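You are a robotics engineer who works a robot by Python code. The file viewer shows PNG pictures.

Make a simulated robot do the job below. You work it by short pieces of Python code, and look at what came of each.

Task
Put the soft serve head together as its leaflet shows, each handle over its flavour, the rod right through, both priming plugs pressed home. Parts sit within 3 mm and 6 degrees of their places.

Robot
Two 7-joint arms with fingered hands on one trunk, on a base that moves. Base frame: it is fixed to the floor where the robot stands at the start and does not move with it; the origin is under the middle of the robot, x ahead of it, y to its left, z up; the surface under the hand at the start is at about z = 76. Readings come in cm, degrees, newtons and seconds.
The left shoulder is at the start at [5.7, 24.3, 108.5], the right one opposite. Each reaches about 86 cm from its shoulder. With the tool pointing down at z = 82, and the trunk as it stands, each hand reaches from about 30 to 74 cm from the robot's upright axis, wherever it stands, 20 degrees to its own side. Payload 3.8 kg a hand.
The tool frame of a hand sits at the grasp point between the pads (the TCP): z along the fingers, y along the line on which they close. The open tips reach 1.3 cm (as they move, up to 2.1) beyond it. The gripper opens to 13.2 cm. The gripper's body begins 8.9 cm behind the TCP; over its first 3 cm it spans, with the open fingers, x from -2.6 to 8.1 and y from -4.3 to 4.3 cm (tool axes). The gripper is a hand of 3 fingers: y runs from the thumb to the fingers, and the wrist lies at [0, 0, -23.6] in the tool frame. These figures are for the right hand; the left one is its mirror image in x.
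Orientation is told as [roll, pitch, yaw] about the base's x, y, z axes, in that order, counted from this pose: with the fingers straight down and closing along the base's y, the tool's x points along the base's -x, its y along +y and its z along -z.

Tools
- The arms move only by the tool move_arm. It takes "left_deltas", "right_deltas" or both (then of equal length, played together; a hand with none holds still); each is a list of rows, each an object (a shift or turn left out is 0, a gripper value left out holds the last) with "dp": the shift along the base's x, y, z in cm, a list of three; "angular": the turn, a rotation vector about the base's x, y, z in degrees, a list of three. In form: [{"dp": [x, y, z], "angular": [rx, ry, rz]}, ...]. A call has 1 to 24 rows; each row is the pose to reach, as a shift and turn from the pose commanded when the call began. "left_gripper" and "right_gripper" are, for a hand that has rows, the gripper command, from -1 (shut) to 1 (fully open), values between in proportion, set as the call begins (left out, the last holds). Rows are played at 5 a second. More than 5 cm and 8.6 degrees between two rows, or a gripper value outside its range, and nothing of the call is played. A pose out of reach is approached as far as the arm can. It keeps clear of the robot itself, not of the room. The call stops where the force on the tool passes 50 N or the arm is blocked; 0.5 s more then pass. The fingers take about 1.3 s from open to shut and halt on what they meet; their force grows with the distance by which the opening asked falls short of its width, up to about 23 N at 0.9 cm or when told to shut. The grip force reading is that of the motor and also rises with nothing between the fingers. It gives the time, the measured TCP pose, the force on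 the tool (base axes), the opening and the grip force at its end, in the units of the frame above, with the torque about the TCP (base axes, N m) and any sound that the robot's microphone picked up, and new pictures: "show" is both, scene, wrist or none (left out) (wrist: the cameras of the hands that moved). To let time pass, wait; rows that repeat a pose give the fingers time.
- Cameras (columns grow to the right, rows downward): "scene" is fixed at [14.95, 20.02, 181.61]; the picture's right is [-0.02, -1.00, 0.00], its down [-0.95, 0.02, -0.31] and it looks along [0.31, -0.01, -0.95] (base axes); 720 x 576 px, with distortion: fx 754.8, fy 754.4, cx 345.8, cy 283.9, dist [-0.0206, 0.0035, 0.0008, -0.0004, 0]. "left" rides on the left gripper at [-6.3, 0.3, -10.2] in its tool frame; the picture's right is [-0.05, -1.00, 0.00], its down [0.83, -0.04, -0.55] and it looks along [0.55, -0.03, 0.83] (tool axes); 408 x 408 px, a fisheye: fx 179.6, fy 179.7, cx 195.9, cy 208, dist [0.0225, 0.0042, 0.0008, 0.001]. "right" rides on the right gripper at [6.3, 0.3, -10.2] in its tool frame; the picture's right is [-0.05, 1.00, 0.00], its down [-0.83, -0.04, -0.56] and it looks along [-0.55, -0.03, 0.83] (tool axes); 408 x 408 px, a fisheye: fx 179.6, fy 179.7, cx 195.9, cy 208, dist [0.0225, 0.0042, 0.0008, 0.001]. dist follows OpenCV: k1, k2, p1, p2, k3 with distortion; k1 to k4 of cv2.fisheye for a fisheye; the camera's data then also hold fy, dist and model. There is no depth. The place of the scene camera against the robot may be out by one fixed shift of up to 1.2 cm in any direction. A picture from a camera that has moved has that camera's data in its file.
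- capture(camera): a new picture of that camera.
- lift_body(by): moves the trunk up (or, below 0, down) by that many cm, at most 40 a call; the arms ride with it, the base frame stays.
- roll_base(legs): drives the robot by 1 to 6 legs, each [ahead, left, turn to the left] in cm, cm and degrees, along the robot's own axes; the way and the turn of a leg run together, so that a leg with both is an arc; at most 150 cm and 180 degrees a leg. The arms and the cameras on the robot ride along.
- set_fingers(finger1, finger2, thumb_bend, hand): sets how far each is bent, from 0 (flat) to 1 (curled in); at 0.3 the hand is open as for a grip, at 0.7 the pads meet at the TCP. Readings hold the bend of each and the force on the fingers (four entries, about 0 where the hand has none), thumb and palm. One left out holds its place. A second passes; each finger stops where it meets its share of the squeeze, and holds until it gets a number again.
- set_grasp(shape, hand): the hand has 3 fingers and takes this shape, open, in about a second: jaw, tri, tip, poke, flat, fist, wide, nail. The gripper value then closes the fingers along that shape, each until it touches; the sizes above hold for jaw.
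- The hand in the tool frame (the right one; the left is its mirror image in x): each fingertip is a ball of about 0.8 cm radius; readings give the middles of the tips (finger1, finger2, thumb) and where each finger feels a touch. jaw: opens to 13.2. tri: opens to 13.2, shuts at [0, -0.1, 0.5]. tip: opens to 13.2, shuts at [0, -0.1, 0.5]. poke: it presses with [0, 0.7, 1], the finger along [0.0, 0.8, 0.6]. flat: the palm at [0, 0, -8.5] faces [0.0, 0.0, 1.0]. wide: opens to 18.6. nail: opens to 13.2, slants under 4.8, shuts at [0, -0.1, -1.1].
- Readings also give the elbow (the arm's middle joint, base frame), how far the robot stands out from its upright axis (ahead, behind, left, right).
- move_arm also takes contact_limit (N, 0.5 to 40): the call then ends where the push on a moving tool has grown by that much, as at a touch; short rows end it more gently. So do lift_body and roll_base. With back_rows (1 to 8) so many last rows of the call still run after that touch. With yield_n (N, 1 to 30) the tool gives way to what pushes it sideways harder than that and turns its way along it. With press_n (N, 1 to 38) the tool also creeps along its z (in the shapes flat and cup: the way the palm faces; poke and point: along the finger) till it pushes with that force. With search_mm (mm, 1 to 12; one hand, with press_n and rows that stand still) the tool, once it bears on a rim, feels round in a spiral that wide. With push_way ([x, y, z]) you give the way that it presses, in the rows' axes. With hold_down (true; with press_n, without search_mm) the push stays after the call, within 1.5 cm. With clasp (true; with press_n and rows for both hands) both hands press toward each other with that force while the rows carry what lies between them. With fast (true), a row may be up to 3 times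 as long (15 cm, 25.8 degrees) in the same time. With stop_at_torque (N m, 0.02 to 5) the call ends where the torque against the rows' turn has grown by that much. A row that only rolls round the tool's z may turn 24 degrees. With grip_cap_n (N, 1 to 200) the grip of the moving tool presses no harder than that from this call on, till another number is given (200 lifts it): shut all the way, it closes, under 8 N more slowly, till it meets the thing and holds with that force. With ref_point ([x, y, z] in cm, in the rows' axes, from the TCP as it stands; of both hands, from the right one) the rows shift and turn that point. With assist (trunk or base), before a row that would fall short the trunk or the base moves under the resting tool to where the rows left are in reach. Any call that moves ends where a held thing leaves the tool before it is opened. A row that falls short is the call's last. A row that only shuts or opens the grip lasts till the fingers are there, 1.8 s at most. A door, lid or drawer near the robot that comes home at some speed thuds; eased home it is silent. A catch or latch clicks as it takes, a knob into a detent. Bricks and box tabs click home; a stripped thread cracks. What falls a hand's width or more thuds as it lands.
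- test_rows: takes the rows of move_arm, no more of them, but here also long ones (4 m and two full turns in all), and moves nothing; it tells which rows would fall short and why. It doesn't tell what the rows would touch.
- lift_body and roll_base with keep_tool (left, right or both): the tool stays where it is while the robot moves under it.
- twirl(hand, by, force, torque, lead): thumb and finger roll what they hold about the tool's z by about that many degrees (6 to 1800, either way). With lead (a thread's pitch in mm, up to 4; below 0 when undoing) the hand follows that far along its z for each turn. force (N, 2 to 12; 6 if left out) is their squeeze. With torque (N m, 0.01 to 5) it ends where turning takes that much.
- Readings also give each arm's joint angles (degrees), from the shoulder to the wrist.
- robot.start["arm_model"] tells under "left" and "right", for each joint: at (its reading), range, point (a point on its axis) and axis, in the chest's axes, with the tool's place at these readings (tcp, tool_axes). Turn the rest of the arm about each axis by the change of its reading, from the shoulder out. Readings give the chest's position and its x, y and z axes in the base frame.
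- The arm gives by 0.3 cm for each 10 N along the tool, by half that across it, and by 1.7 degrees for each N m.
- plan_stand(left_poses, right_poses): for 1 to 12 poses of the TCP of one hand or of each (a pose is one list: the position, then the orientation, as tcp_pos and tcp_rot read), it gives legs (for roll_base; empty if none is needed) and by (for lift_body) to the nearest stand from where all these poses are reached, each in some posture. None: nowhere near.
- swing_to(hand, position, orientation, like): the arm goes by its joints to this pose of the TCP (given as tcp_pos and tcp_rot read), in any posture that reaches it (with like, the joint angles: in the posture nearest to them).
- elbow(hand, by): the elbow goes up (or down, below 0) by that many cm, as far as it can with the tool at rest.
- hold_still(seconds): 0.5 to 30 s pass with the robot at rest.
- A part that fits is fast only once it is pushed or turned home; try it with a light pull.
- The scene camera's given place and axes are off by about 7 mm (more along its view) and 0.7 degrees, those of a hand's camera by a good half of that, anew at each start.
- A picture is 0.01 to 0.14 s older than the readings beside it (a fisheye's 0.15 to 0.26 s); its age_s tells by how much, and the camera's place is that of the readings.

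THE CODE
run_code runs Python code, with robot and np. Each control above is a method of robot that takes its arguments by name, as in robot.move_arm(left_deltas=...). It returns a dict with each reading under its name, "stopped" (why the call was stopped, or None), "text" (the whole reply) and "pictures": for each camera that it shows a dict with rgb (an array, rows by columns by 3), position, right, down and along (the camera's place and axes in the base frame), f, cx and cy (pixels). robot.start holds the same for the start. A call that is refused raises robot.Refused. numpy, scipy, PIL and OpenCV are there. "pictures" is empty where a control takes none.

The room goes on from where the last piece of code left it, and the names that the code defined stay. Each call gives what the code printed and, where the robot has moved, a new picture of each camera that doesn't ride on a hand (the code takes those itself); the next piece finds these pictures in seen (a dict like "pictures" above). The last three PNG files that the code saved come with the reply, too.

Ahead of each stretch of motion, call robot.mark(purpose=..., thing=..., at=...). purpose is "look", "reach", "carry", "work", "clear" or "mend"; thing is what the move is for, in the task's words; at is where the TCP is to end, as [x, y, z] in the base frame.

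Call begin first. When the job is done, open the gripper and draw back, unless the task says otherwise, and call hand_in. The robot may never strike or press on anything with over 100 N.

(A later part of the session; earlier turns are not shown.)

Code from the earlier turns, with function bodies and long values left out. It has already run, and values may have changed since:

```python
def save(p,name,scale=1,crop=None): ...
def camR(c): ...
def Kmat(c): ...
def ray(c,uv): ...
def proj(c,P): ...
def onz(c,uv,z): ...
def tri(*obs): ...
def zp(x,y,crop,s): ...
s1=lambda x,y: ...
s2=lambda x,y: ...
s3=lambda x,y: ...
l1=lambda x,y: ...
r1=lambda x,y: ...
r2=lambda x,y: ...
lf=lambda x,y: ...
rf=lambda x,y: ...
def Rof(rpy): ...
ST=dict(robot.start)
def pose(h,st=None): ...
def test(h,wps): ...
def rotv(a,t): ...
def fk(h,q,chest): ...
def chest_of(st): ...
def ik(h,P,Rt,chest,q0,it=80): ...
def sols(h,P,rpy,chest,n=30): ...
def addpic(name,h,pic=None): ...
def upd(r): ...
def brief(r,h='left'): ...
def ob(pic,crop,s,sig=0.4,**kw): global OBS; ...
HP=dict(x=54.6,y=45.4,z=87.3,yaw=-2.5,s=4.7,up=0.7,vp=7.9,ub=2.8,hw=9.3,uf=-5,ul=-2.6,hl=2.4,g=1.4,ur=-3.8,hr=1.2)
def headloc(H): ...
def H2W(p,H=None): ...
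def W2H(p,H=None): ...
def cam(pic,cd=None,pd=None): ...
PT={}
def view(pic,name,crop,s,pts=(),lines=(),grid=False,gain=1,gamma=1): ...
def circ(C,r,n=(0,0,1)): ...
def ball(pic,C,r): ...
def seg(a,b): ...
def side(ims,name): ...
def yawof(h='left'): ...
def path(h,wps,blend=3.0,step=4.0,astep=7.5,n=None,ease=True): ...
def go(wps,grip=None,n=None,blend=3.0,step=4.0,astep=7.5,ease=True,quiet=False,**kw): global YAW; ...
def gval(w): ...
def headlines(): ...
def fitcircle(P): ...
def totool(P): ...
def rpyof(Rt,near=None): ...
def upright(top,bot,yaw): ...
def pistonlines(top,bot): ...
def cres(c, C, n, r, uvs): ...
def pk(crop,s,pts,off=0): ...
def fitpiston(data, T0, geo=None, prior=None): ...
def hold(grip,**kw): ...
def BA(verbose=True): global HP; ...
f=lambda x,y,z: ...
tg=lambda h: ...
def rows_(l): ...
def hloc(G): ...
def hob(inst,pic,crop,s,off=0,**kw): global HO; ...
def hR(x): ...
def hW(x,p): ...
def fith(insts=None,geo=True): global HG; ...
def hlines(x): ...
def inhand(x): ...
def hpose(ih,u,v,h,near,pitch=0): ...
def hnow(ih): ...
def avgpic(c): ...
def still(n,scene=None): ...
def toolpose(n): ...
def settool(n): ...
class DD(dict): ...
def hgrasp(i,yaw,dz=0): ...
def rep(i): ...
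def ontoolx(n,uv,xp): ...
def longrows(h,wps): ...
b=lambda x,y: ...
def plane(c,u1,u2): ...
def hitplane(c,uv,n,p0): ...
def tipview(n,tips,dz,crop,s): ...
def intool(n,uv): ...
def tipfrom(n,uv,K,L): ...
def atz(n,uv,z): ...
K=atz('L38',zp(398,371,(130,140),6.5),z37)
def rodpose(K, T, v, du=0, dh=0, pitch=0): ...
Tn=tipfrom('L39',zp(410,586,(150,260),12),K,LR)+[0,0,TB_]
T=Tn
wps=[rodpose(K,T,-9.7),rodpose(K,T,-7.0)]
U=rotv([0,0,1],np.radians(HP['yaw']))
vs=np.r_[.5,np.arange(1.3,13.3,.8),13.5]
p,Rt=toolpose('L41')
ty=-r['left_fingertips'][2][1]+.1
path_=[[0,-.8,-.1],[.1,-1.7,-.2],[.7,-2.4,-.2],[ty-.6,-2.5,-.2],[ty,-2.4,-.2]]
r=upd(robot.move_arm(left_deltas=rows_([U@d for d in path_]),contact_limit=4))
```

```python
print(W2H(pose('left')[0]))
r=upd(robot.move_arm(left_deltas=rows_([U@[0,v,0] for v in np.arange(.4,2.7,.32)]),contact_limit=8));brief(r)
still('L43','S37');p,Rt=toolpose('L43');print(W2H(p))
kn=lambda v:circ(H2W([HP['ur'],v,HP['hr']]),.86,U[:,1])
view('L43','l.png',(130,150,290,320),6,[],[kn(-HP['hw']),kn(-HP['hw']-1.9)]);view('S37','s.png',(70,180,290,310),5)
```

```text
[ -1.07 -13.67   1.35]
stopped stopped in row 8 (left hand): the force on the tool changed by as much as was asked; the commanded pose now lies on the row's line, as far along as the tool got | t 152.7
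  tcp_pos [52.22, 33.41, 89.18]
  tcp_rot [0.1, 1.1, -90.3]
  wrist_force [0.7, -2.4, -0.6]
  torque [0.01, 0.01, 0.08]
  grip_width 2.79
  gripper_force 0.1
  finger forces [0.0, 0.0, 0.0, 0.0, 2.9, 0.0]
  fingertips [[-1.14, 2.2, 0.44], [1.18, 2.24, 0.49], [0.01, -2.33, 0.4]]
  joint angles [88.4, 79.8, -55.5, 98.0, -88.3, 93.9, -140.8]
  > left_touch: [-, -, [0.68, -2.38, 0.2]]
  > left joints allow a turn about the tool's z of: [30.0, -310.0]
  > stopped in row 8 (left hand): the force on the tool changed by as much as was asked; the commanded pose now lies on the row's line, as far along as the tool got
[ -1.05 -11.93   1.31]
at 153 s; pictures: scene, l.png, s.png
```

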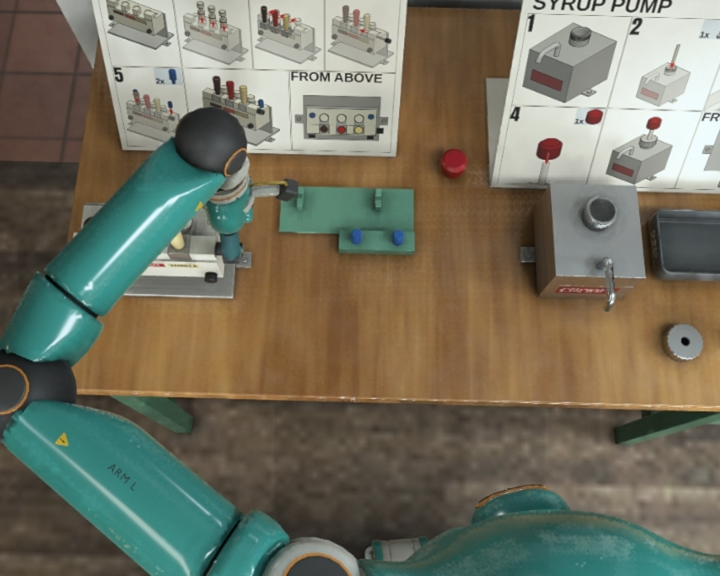

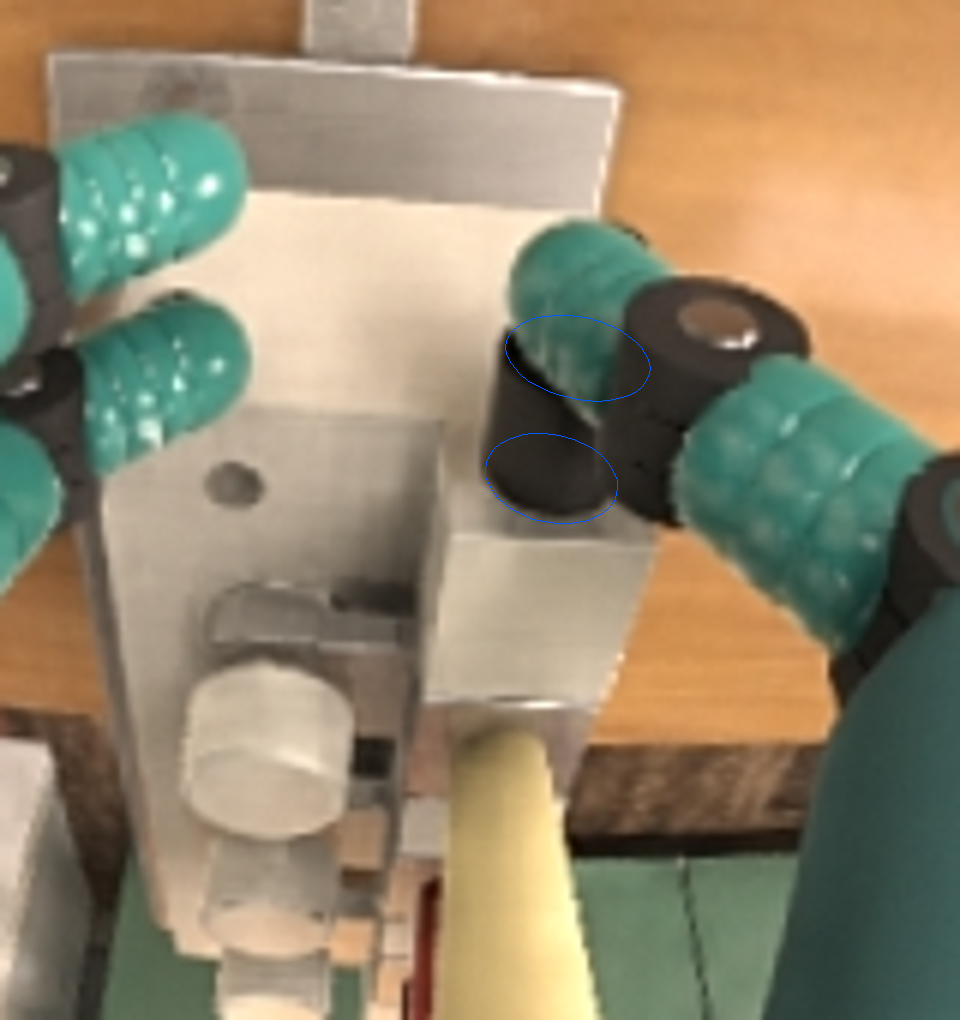

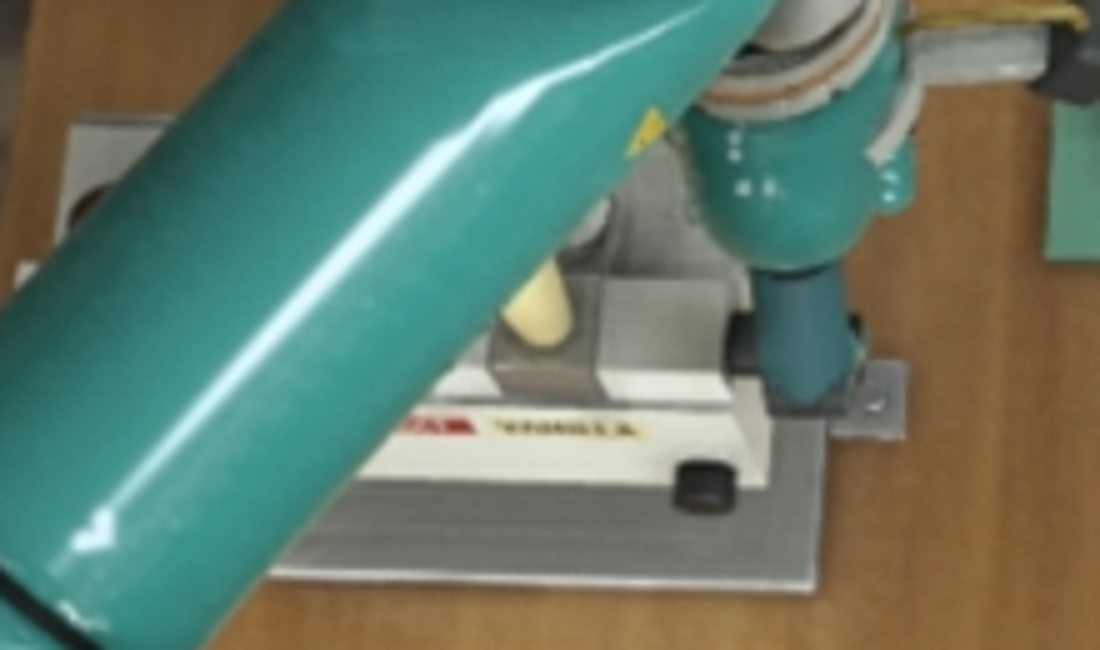

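```python
import inspect
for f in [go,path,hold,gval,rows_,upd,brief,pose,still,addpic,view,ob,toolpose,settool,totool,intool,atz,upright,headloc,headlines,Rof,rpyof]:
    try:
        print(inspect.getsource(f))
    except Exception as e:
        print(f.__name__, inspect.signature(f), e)
print(ST)
print(headloc(HP))
print(PT['plug1'],PT['plug2'])
```

```text
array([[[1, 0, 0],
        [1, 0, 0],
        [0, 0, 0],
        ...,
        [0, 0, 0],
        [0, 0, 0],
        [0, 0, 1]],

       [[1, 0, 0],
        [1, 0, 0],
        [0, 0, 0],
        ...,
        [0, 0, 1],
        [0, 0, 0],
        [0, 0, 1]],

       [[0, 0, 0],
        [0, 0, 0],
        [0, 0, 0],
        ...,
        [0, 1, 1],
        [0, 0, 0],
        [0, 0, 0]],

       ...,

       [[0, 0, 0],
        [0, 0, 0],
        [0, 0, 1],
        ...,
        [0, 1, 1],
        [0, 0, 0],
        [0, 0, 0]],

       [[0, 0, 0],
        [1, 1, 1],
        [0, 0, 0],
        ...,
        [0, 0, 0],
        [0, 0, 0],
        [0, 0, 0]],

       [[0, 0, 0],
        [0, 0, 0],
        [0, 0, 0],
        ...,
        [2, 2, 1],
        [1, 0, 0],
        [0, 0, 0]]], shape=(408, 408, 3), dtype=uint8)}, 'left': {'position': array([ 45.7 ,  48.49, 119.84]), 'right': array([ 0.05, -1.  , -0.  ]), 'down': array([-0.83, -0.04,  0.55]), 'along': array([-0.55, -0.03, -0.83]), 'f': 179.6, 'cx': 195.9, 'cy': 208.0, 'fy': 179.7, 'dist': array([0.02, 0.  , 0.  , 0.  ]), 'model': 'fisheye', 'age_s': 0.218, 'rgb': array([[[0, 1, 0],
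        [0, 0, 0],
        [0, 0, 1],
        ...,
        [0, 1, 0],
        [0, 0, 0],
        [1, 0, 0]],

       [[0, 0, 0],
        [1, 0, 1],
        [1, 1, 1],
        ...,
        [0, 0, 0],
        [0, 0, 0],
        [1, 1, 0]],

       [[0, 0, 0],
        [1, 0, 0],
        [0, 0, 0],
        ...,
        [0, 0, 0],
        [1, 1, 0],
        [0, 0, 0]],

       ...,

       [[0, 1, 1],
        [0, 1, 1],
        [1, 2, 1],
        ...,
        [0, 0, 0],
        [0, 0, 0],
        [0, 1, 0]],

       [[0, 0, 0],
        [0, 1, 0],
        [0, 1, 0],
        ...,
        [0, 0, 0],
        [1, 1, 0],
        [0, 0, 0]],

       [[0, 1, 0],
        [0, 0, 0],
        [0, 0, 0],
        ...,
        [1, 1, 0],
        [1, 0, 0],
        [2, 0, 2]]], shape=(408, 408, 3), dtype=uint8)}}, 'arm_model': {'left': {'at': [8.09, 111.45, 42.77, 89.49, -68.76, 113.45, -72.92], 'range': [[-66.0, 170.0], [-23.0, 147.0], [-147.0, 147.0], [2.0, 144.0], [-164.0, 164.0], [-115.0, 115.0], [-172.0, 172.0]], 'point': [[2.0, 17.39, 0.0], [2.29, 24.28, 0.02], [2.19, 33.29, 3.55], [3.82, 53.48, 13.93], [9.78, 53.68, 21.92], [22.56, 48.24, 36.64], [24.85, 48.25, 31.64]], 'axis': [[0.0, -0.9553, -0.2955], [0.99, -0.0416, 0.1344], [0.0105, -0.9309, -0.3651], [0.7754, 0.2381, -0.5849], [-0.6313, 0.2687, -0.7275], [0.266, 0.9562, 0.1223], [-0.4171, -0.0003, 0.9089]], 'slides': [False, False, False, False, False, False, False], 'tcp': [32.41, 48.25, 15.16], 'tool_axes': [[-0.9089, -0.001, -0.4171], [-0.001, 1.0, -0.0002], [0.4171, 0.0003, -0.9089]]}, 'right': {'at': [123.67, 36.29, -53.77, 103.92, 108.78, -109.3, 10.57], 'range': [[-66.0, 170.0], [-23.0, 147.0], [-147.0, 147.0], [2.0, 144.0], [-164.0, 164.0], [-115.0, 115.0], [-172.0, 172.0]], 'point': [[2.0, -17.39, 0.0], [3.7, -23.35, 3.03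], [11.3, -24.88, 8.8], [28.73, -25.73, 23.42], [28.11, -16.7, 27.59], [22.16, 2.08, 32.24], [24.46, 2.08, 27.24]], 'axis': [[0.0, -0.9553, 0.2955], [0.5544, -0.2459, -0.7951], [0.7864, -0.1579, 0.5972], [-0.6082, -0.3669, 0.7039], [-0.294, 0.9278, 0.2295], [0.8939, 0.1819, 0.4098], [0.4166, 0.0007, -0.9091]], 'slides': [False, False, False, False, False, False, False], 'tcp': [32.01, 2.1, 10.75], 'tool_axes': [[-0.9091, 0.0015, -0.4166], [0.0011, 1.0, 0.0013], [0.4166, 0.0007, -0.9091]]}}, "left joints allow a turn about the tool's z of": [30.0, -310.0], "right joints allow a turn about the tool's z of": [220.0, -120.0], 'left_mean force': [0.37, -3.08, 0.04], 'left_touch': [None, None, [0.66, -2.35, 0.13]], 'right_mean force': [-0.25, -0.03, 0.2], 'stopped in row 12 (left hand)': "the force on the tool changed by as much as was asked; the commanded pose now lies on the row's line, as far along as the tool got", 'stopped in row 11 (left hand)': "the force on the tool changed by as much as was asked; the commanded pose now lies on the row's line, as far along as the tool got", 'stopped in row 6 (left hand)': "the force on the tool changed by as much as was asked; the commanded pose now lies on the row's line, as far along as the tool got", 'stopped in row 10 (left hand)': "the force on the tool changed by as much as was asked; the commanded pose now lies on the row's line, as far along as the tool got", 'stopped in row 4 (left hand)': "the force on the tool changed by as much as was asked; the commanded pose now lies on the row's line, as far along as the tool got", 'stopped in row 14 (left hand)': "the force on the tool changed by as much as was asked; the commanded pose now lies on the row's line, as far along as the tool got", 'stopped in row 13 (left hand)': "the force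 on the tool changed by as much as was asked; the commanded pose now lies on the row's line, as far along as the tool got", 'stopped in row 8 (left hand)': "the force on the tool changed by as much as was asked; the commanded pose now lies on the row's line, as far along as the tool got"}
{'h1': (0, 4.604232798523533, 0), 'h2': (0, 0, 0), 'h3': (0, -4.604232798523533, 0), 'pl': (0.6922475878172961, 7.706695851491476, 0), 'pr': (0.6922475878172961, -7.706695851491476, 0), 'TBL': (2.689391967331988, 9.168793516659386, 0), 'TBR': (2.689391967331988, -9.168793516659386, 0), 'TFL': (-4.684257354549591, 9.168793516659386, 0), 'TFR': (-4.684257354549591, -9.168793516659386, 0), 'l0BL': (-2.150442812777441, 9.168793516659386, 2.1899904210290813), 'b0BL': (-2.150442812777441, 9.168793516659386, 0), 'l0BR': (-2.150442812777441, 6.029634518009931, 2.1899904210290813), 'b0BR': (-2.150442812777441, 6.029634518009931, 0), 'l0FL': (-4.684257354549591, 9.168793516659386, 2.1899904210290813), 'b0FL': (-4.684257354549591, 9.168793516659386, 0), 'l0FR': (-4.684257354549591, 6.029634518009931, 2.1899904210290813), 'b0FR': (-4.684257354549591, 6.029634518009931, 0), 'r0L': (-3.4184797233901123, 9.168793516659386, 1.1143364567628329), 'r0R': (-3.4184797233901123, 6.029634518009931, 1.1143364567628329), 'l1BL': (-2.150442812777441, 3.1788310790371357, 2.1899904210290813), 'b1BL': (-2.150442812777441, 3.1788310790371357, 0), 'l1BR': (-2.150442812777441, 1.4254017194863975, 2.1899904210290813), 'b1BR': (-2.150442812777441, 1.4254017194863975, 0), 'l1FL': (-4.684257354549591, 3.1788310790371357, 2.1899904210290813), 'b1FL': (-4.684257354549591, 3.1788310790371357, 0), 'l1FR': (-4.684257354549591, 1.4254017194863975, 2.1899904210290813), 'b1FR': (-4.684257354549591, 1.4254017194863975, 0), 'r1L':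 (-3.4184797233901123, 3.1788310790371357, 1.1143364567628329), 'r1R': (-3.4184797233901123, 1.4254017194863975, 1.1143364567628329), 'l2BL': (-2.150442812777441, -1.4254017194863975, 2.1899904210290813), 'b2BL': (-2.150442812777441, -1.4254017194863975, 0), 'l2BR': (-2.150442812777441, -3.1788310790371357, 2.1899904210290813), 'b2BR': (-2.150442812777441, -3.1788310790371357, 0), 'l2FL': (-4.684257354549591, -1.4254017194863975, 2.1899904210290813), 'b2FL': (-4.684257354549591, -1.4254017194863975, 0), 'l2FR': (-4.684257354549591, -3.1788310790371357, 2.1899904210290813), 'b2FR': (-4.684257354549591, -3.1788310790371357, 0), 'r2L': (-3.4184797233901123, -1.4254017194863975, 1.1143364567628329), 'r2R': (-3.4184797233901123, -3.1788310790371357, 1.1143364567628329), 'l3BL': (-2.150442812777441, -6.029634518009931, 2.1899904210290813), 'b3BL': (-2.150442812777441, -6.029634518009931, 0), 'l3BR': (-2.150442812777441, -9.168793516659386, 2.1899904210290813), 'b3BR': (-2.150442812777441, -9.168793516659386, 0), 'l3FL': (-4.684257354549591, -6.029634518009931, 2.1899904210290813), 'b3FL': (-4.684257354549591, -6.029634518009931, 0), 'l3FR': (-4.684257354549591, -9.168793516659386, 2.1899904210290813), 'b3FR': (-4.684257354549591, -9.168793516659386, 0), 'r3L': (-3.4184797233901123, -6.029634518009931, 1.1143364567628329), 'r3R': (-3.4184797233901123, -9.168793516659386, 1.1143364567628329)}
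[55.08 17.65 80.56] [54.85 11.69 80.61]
at 153 s; pictures: none, as the robot has not moved
```

```python
print([k for k in ST.keys()])
from PIL import Image
p=robot.capture(camera='scene')
p=p['pictures']['scene'] if 'pictures' in p else p
Image.fromarray(p['rgb']).resize((1440,1152),Image.LANCZOS).save('sc.png')
q=robot.capture(camera='left')['pictures']['left']
Image.fromarray(q['rgb']).resize((1020,1020),Image.LANCZOS).save('lf.png')
import os
print(os.getcwd(), sorted(os.listdir('.'))[:200])
```

```text
['stopped', 'text', 't', 'left_tcp_pos', 'left_tcp_rot', 'left_wrist_force', 'left_torque', 'left_grip_width', 'left_gripper_force', 'left_shape', 'left_bend', 'left_finger forces', 'left_fingertips', 'left_joint angles', 'left_elbow', 'right_tcp_pos', 'right_tcp_rot', 'right_wrist_force', 'right_torque', 'right_grip_width', 'right_gripper_force', 'right_shape', 'right_bend', 'right_finger forces', 'right_fingertips', 'right_joint angles', 'right_elbow', 'trunk travel left (down, up)', 'robot x, y, heading', 'stands out', 'chest position', 'chest axes', 'pictures', 'arm_model', "left joints allow a turn about the tool's z of", "right joints allow a turn about the tool's z of", 'left_mean force', 'left_touch', 'right_mean force', 'stopped in row 12 (left hand)', 'stopped in row 11 (left hand)', 'stopped in row 6 (left hand)', 'stopped in row 10 (left hand)', 'stopped in row 4 (left hand)', 'stopped in row 14 (left hand)', 'stopped in row 13 (left hand)', 'stopped in row 8 (left hand)']
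/workdir/runs/start0 ['.link', '.mark', '.new', '.shown', 'l.png', 'l2.png', 'l3.png', 'lf.png', 'now.json', 'pics', 'printed.txt', 'r.png', 'r2.png', 's.png', 's2.png', 's3.png', 'sc.png']
at 153 s; pictures: sc.png, lf.png
```

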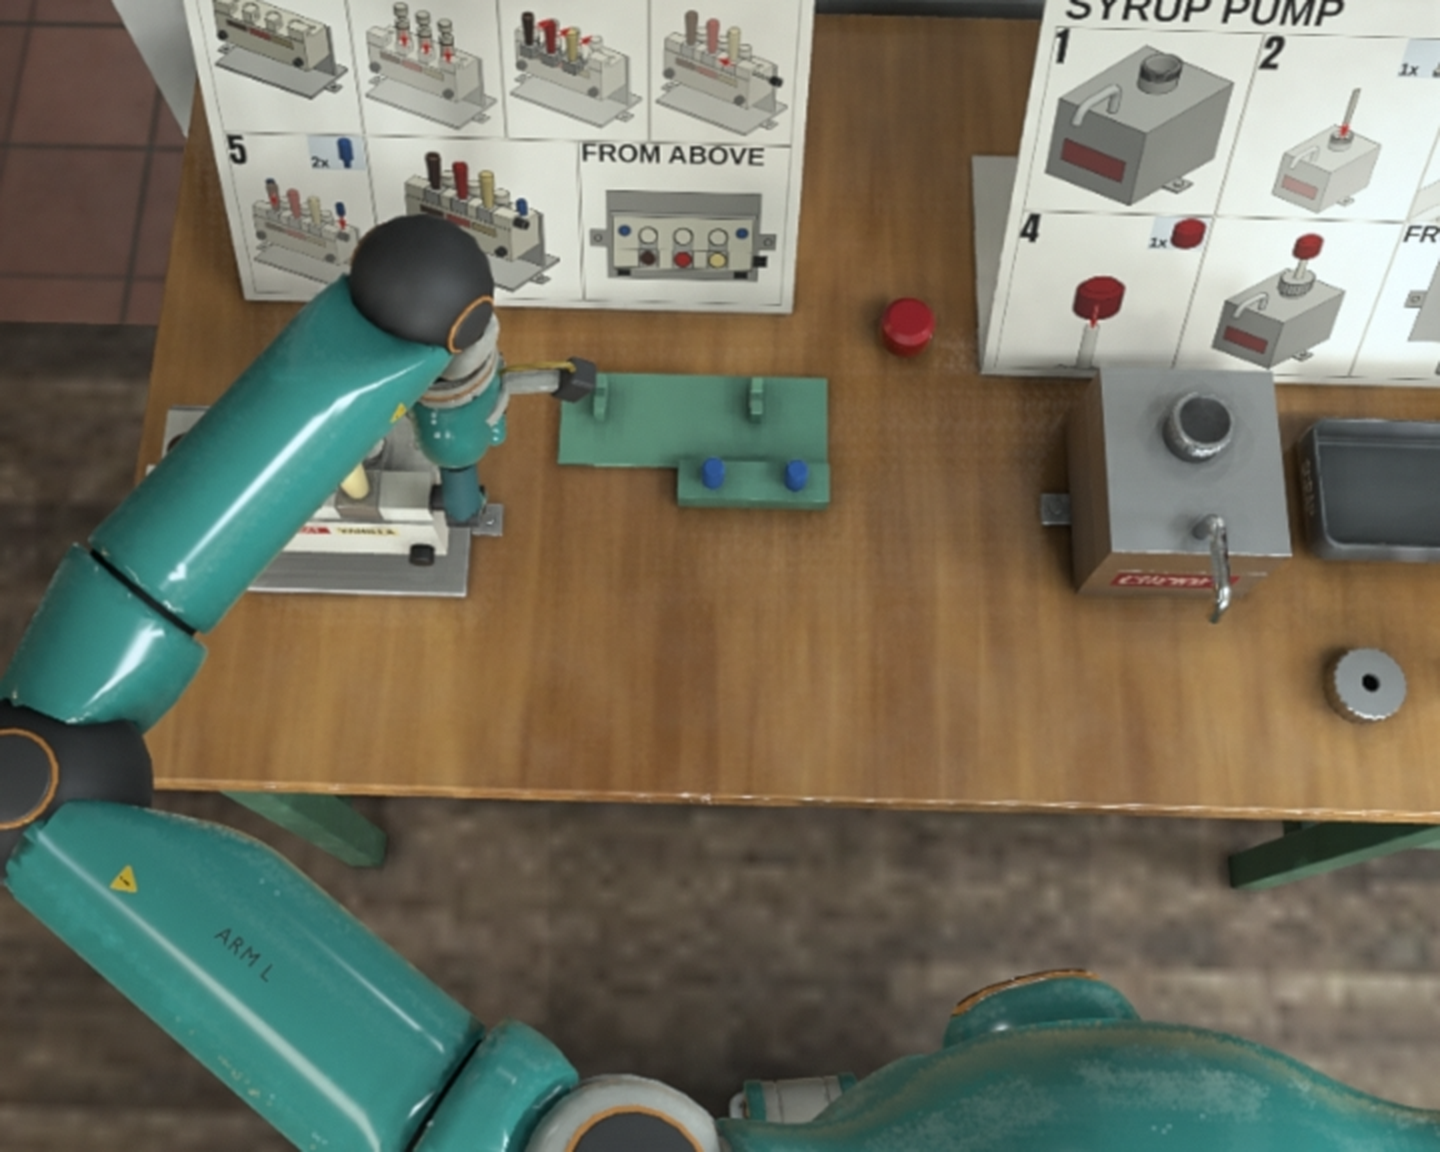

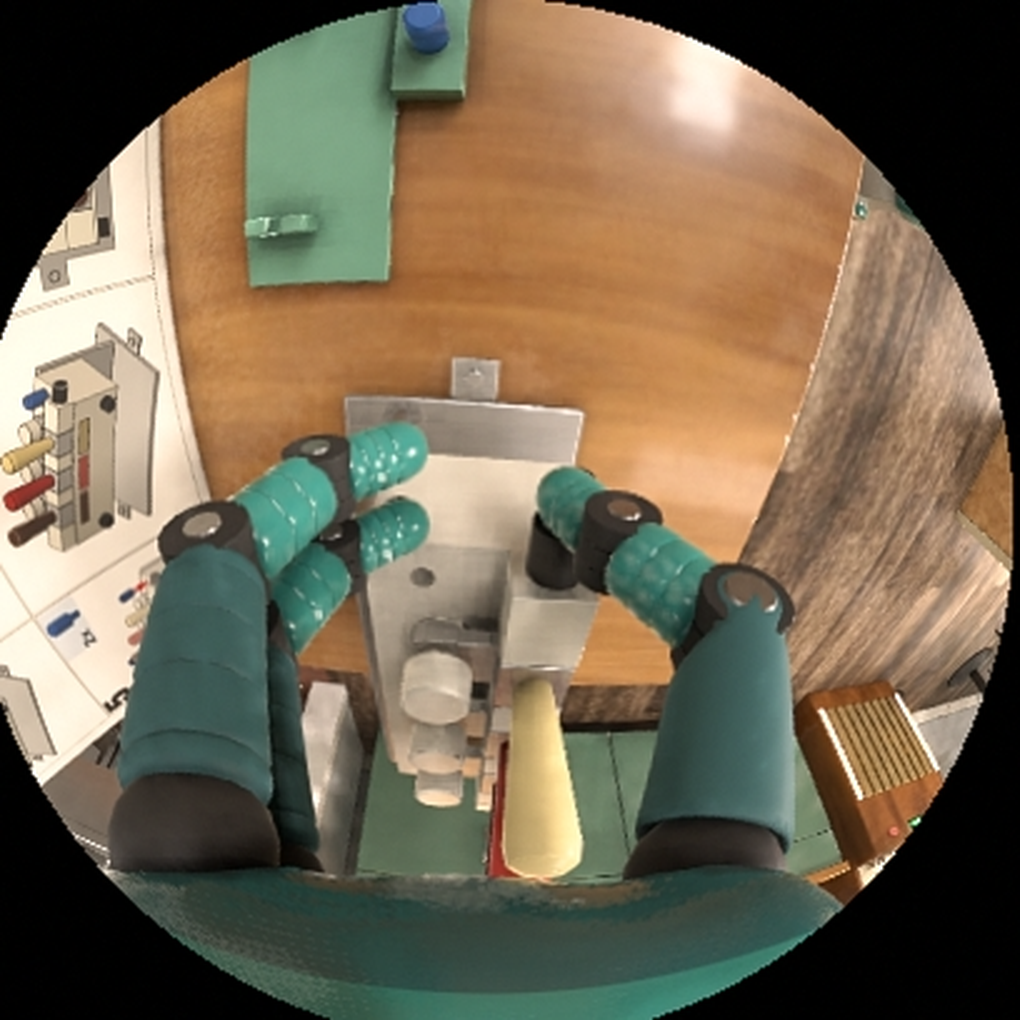

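```python
robot.mark(purpose='clear',thing='rod',at=[52.3,31.0,89.2])
r=go([((52.3,31.0,89.2),-90.5)],quiet=True)
brief(r)
tp=(54.80,17.65,83.6)
robot.mark(purpose='reach',thing='priming plug',at=[54.8,17.65,80.1])
r=go([((54.2,20.0,87.5),-91.5),(tp,-92)],blend=4.0)
still('L44','S38')
print(ST['left_joint angles'])
view('L44','l.png',(84,60,324,300),4,pts=[PT['plug1'],PT['plug2']])
view('S38','s.png',(60,150,440,330),4)
```

```text
stopped None | t 154.2
  tcp_pos [52.09, 31.22, 89.16]
  tcp_rot [0.0, 0.1, -90.5]
  wrist_force [-0.8, -0.7, 0.3]
  torque [0.0, 0.05, -0.02]
  grip_width 2.7
  gripper_force 0.0
  finger forces [0.0, 0.0, 0.0, 0.0, 0.0, 0.1]
  fingertips [[-1.14, 2.2, 0.44], [1.18, 2.24, 0.49], [0.01, -2.33, 0.4]]
  joint angles [89.1, 77.8, -55.2, 99.0, -88.1, 94.1, -138.0]
  > left joints allow a turn about the tool's z of: [30.0, -310.0]
stopped None | t 155.7
  tcp_pos [54.87, 17.69, 83.45]
  tcp_rot [0.2, 0.3, -92.0]
  wrist_force [-0.7, -0.6, -0.1]
  torque [0.03, -0.01, 0.02]
  grip_width 2.7
  gripper_force 0.1
  finger forces [0.0, 0.0, 0.0, 0.0, 0.1, 0.0]
  fingertips [[-1.14, 2.2, 0.44], [1.18, 2.24, 0.49], [0.01, -2.33, 0.4]]
  joint angles [92.8, 56.4, -60.8, 92.3, -96.9, 93.0, -126.7]
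  > left joints allow a turn about the tool's z of: [40.0, -300.0]
[92.7, 56.4, -60.8, 92.3, -96.9, 92.9, -126.7]
at 156 s; pictures: scene, l.png, s.png
```

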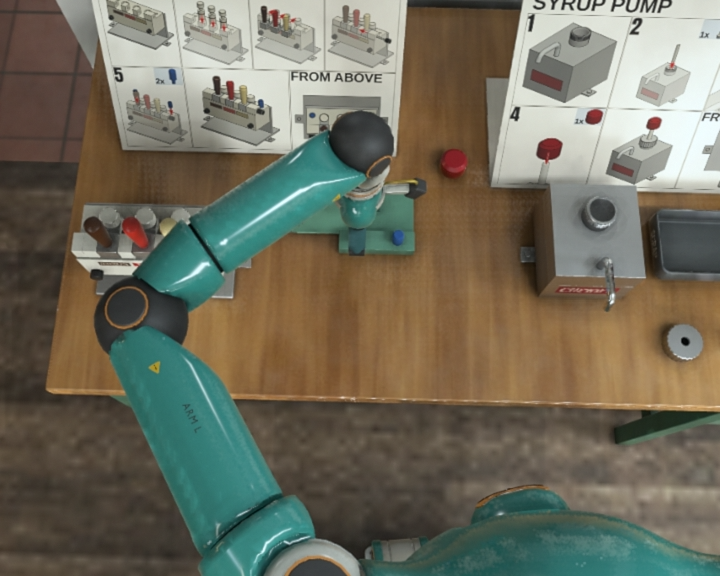

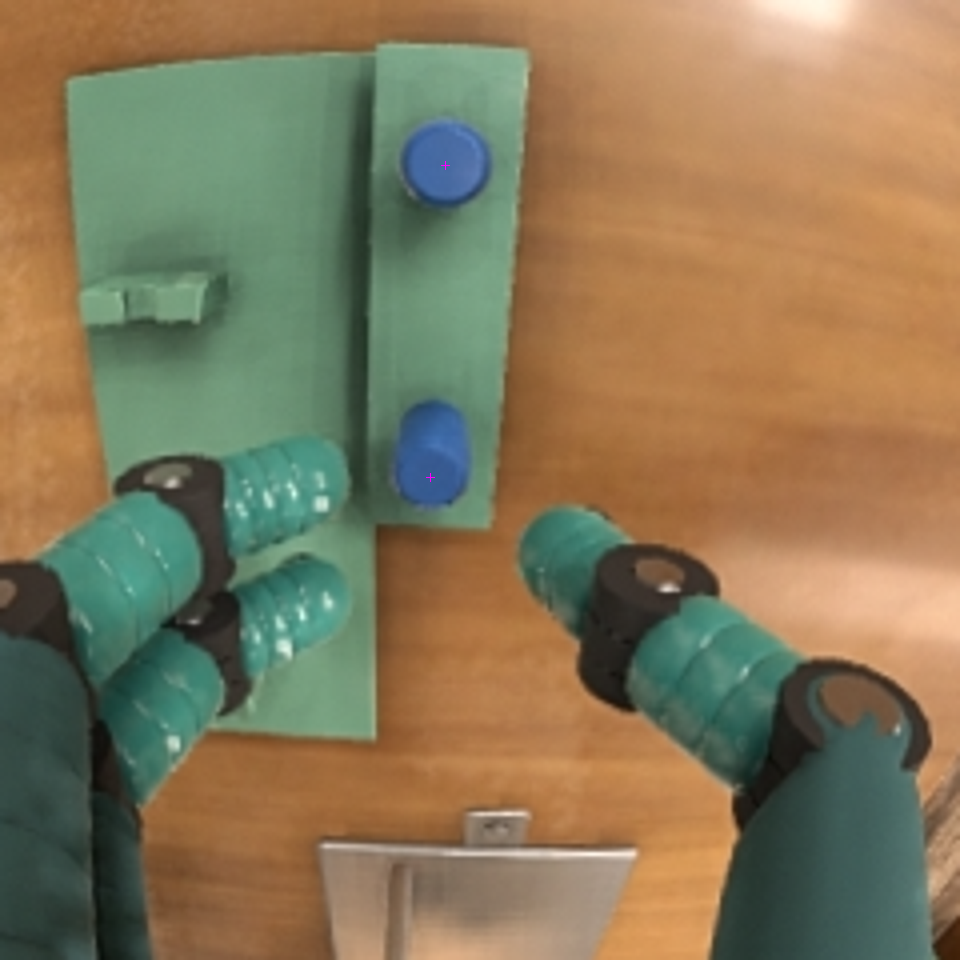

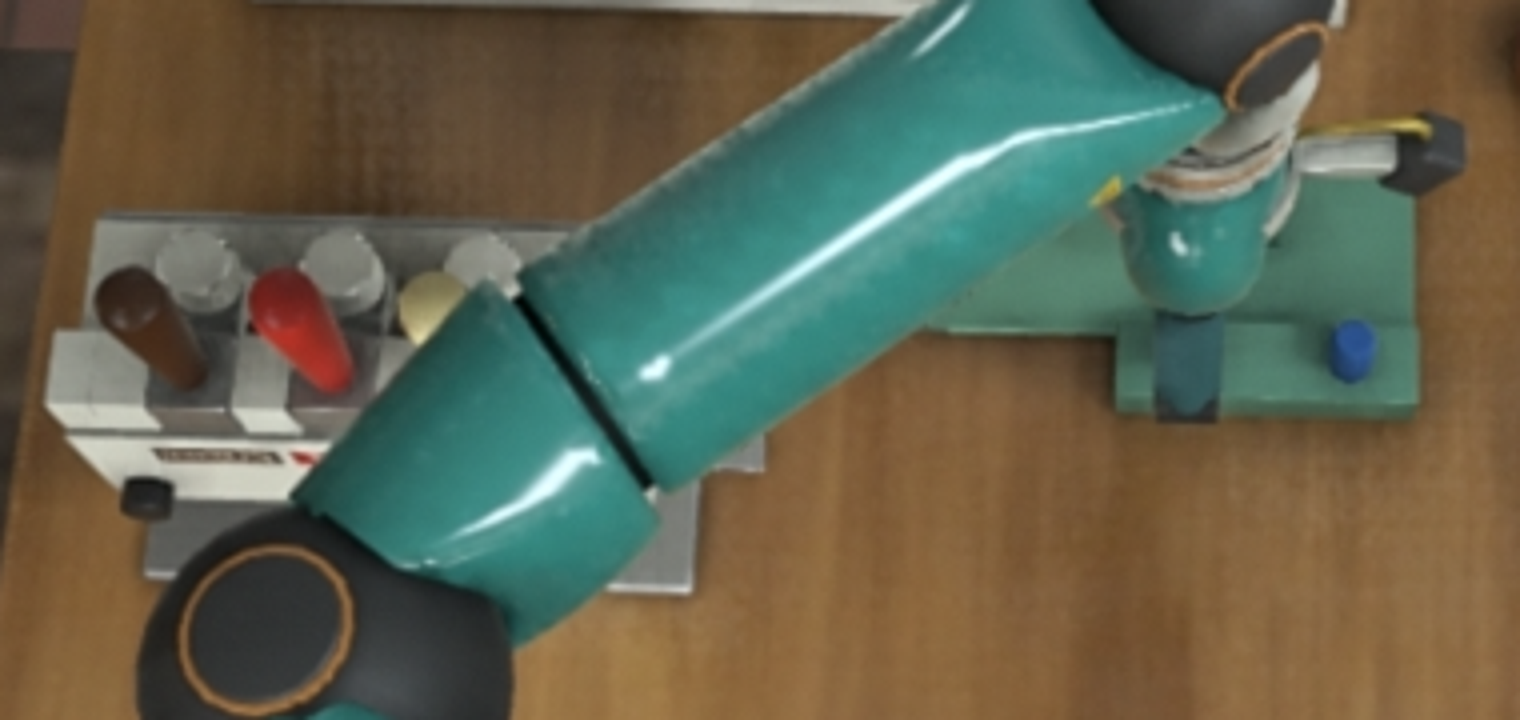

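```python
print(ST['left_elbow'])
c=cam('L44')
for k in ['plug1','plug2']:
    print(k,PT[k])
L=[circ(PT['plug1'],0.72),circ(PT['plug1']-[0,0,2.2],0.72),circ(PT['plug2'],0.72),circ(PT['plug2']-[0,0,2.2],0.72)]
view('L44','l.png',(170,80,222,200),9,lines=L)
view('L44','l2.png',(170,80,222,200),9)
side([Image.open('l.png'),Image.open('l2.png')],'l3.png') if False else None
a=Image.open('l.png');b=Image.open('l2.png');im=Image.new('RGB',(a.width*2,a.height));im.paste(a,(0,0));im.paste(b,(a.width,0));im.save('l3.png')
os.remove('l.png');os.remove('l2.png')
```

```text
[35.67, 40.35, 105.97]
plug1 [55.08 17.65 80.56]
plug2 [54.85 11.69 80.61]
at 156 s; pictures: l3.png
```

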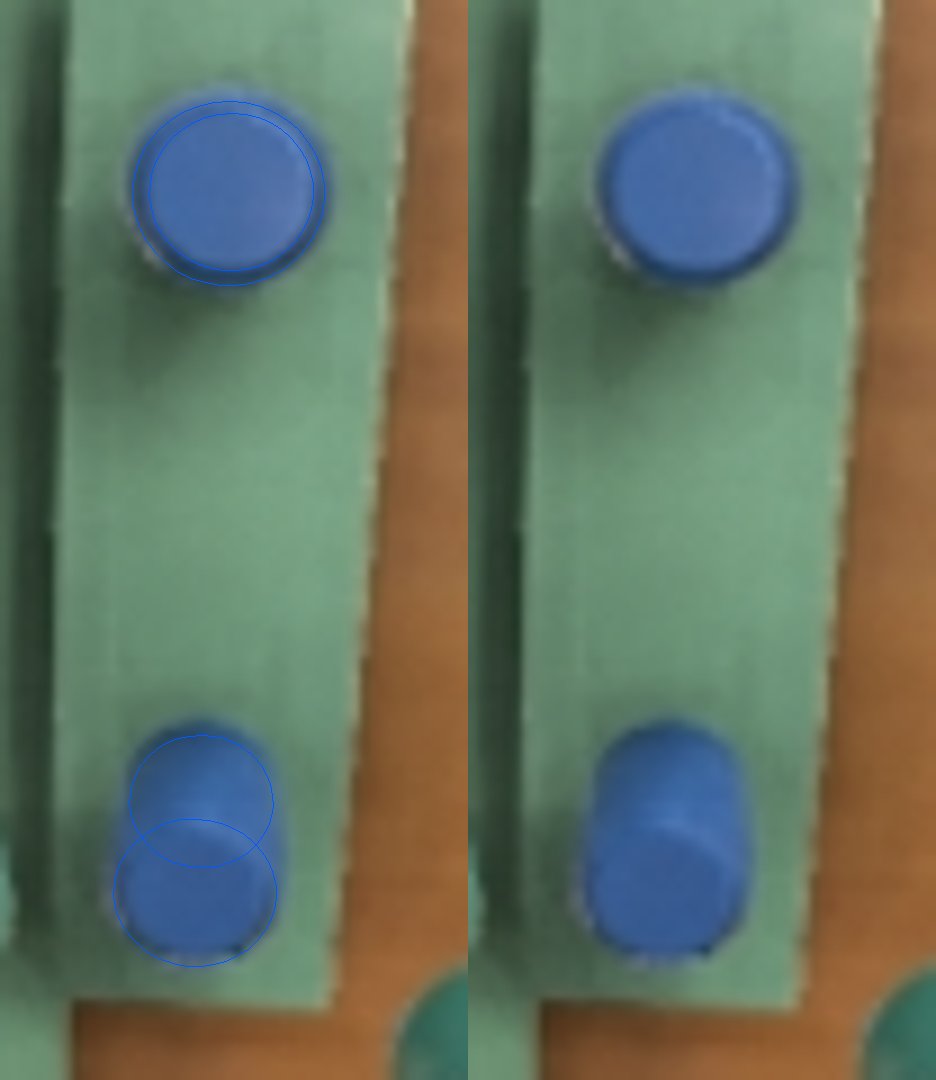

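```python
print(pose('left'))
r=go([((54.80,17.58,80.1),-92)],step=1.2,contact_limit=6)
r=hold(-1,grip_cap_n=7)
still('L45')
print(ST['left_grip_width'],ST['left_finger forces'],ST.get('left_touch'))
view('L45','l.png',(134,130,254,250),8)
```

```text
(array([54.88, 17.69, 83.43]), array([[ 0.03,  1.  ,  0.01],
       [ 1.  , -0.03,  0.  ],
       [ 0.  ,  0.01, -1.  ]]))
stopped None | t 157.9
  tcp_pos [54.81, 17.54, 80.11]
  tcp_rot [-0.4, -0.4, -92.1]
  wrist_force [-0.2, 0.0, -0.5]
  torque [-0.01, 0.0, 0.01]
  grip_width 2.7
  gripper_force 0.1
  finger forces [0.1, 0.1, 0.1, 0.1, 0.0, 0.0]
  fingertips [[-1.14, 2.2, 0.44], [1.18, 2.24, 0.49], [0.01, -2.33, 0.4]]
  joint angles [89.9, 55.1, -62.0, 91.1, -98.8, 89.8, -127.5]
  > left joints allow a turn about the tool's z of: [40.0, -310.0]
0.59 [1.9, 3.1, 0.0, 0.0, 5.0, 0.1] [[-0.58, 0.59, 0.46], [0.75, 0.88, 0.63], [0.07, -0.59, 0.39]]
at 160 s; pictures: scene, l.png
```

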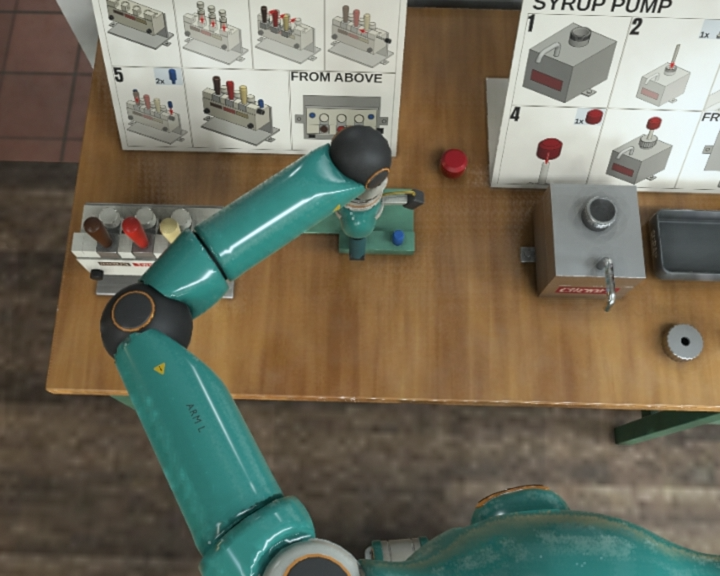

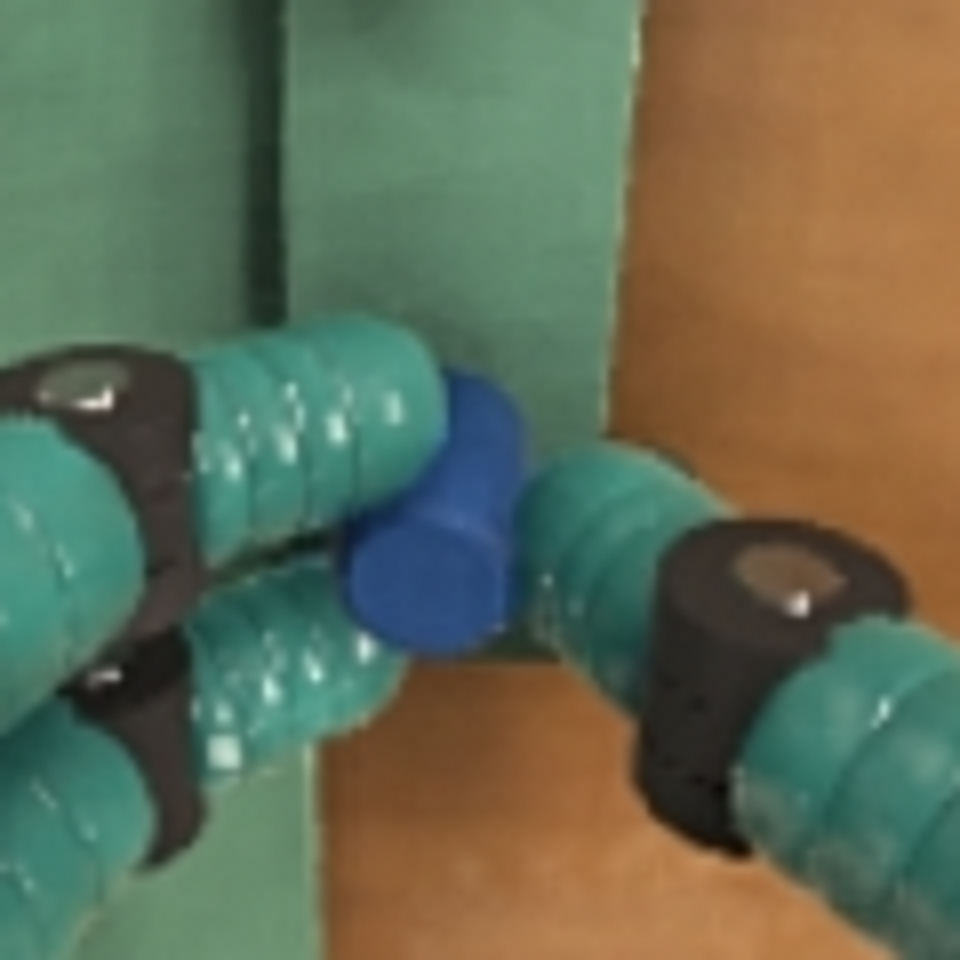

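```python
print(ST['left_fingertips'])
p0=pose('left')[0]
robot.mark(purpose='carry',thing='priming plug',at=[53.8,37.5,89.6])
r=go([(p0+[0,0,4.0],-92)],step=1.0,grip=-1,grip_cap_n=11,contact_limit=10)
print(ST.get('left_touch'))
still('L46')
view('L46','l.png',(134,120,254,240),8)
```

```text
[[-1.25, 0.99, 0.55], [1.22, 1.28, 0.56], [-0.02, -1.19, 0.39]]
stopped None | t 161.8
  tcp_pos [54.86, 17.61, 84.15]
  tcp_rot [0.2, -0.1, -92.1]
  wrist_force [-0.8, 0.6, 0.7]
  torque [0.0, 0.01, 0.0]
  grip_width 0.56
  gripper_force 9.3
  finger forces [3.6, 4.8, 0.0, 0.0, 7.9, 0.1]
  fingertips [[-1.25, 0.99, 0.55], [1.17, 1.19, 0.42], [-0.08, -1.08, 0.34]]
  joint angles [93.3, 56.5, -60.4, 92.7, -96.5, 93.5, -126.3]
  > left_touch: [[-0.61, 0.55, 0.56], [0.74, 0.88, 0.46], [0.12, -0.51, 0.44]]
  > left joints allow a turn about the tool's z of: [40.0, -300.0]
[[-0.61, 0.55, 0.56], [0.74, 0.88, 0.46], [0.12, -0.51, 0.44]]
at 162 s; pictures: scene, l.png
```

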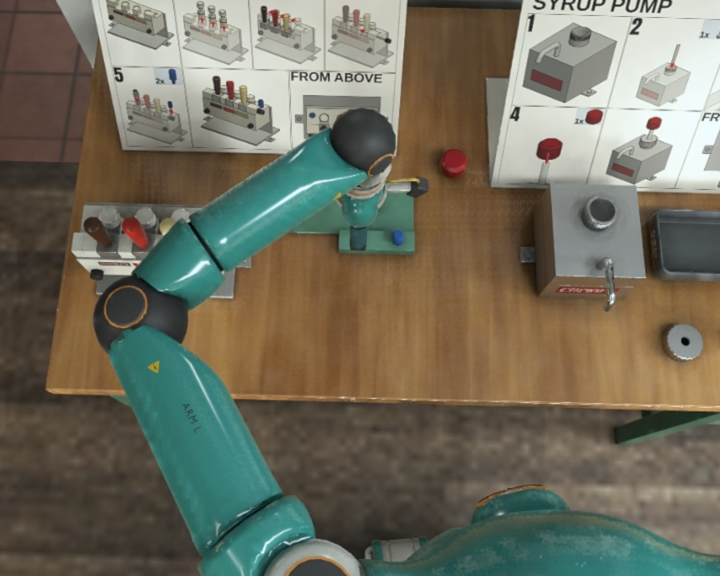

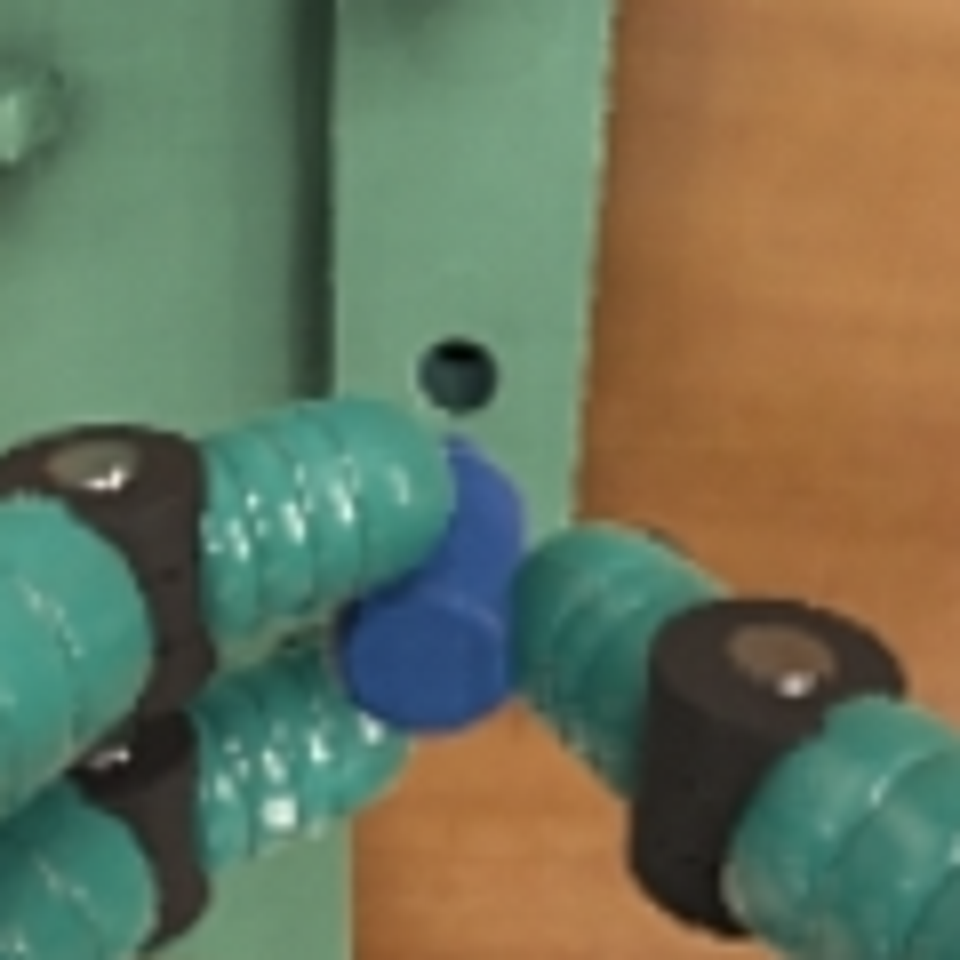

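```python
crop=(134,120,254,240)
hb=onz(cam('L46'),zp(459,374,crop,8),78.3)
print('block hole',hb)
settool('L45'); print('in tool at grasp',totool(hb))
PR=H2W(headloc(HP)['pr']) if 1 else None
print(PR)
Rt=Rof((0,0,-92))
tgt=np.array(PR)-Rt@np.array([0.12,0.25,0]); tgt[2]=92.4
print(tgt)
r=go([((54.4,27,92.8),-92),(tgt,-92)],blend=5.0)
still('L47','S39')
view('L47','l.png',(134,110,274,250),7,lines=headlines())
```

```text
block hole [55.14 17.64 78.3 ]
tool by picture [54.8  17.53 80.19] [ -0.28  -0.42 -91.98] read [54.87, 17.63, 84.14] [0.1, 0.0, -92.1]
in tool at grasp [0.14 0.35 1.89]
[54.07 37.52 87.82]
[53.82 37.4  92.4 ]
stopped None | t 164.7
  tcp_pos [53.72, 37.44, 96.42]
  tcp_rot [0.3, 0.6, -92.0]
  wrist_force [-0.7, -0.5, 0.5]
  torque [0.0, 0.03, 0.04]
  grip_width 0.53
  gripper_force 9.2
  finger forces [3.8, 5.0, 0.0, 0.1, 7.9, 0.0]
  fingertips [[-1.16, 0.86, 0.46], [1.17, 1.19, 0.42], [-0.08, -1.08, 0.34]]
  joint angles [95.6, 81.7, -53.5, 88.3, -85.2, 102.2, -151.4]
  > left_touch: [[-0.61, 0.57, 0.49], [0.74, 0.9, 0.5], [0.1, -0.51, 0.41]]
  > left joints allow a turn about the tool's z of: [20.0, -320.0]
at 165 s; pictures: scene, l.png
```

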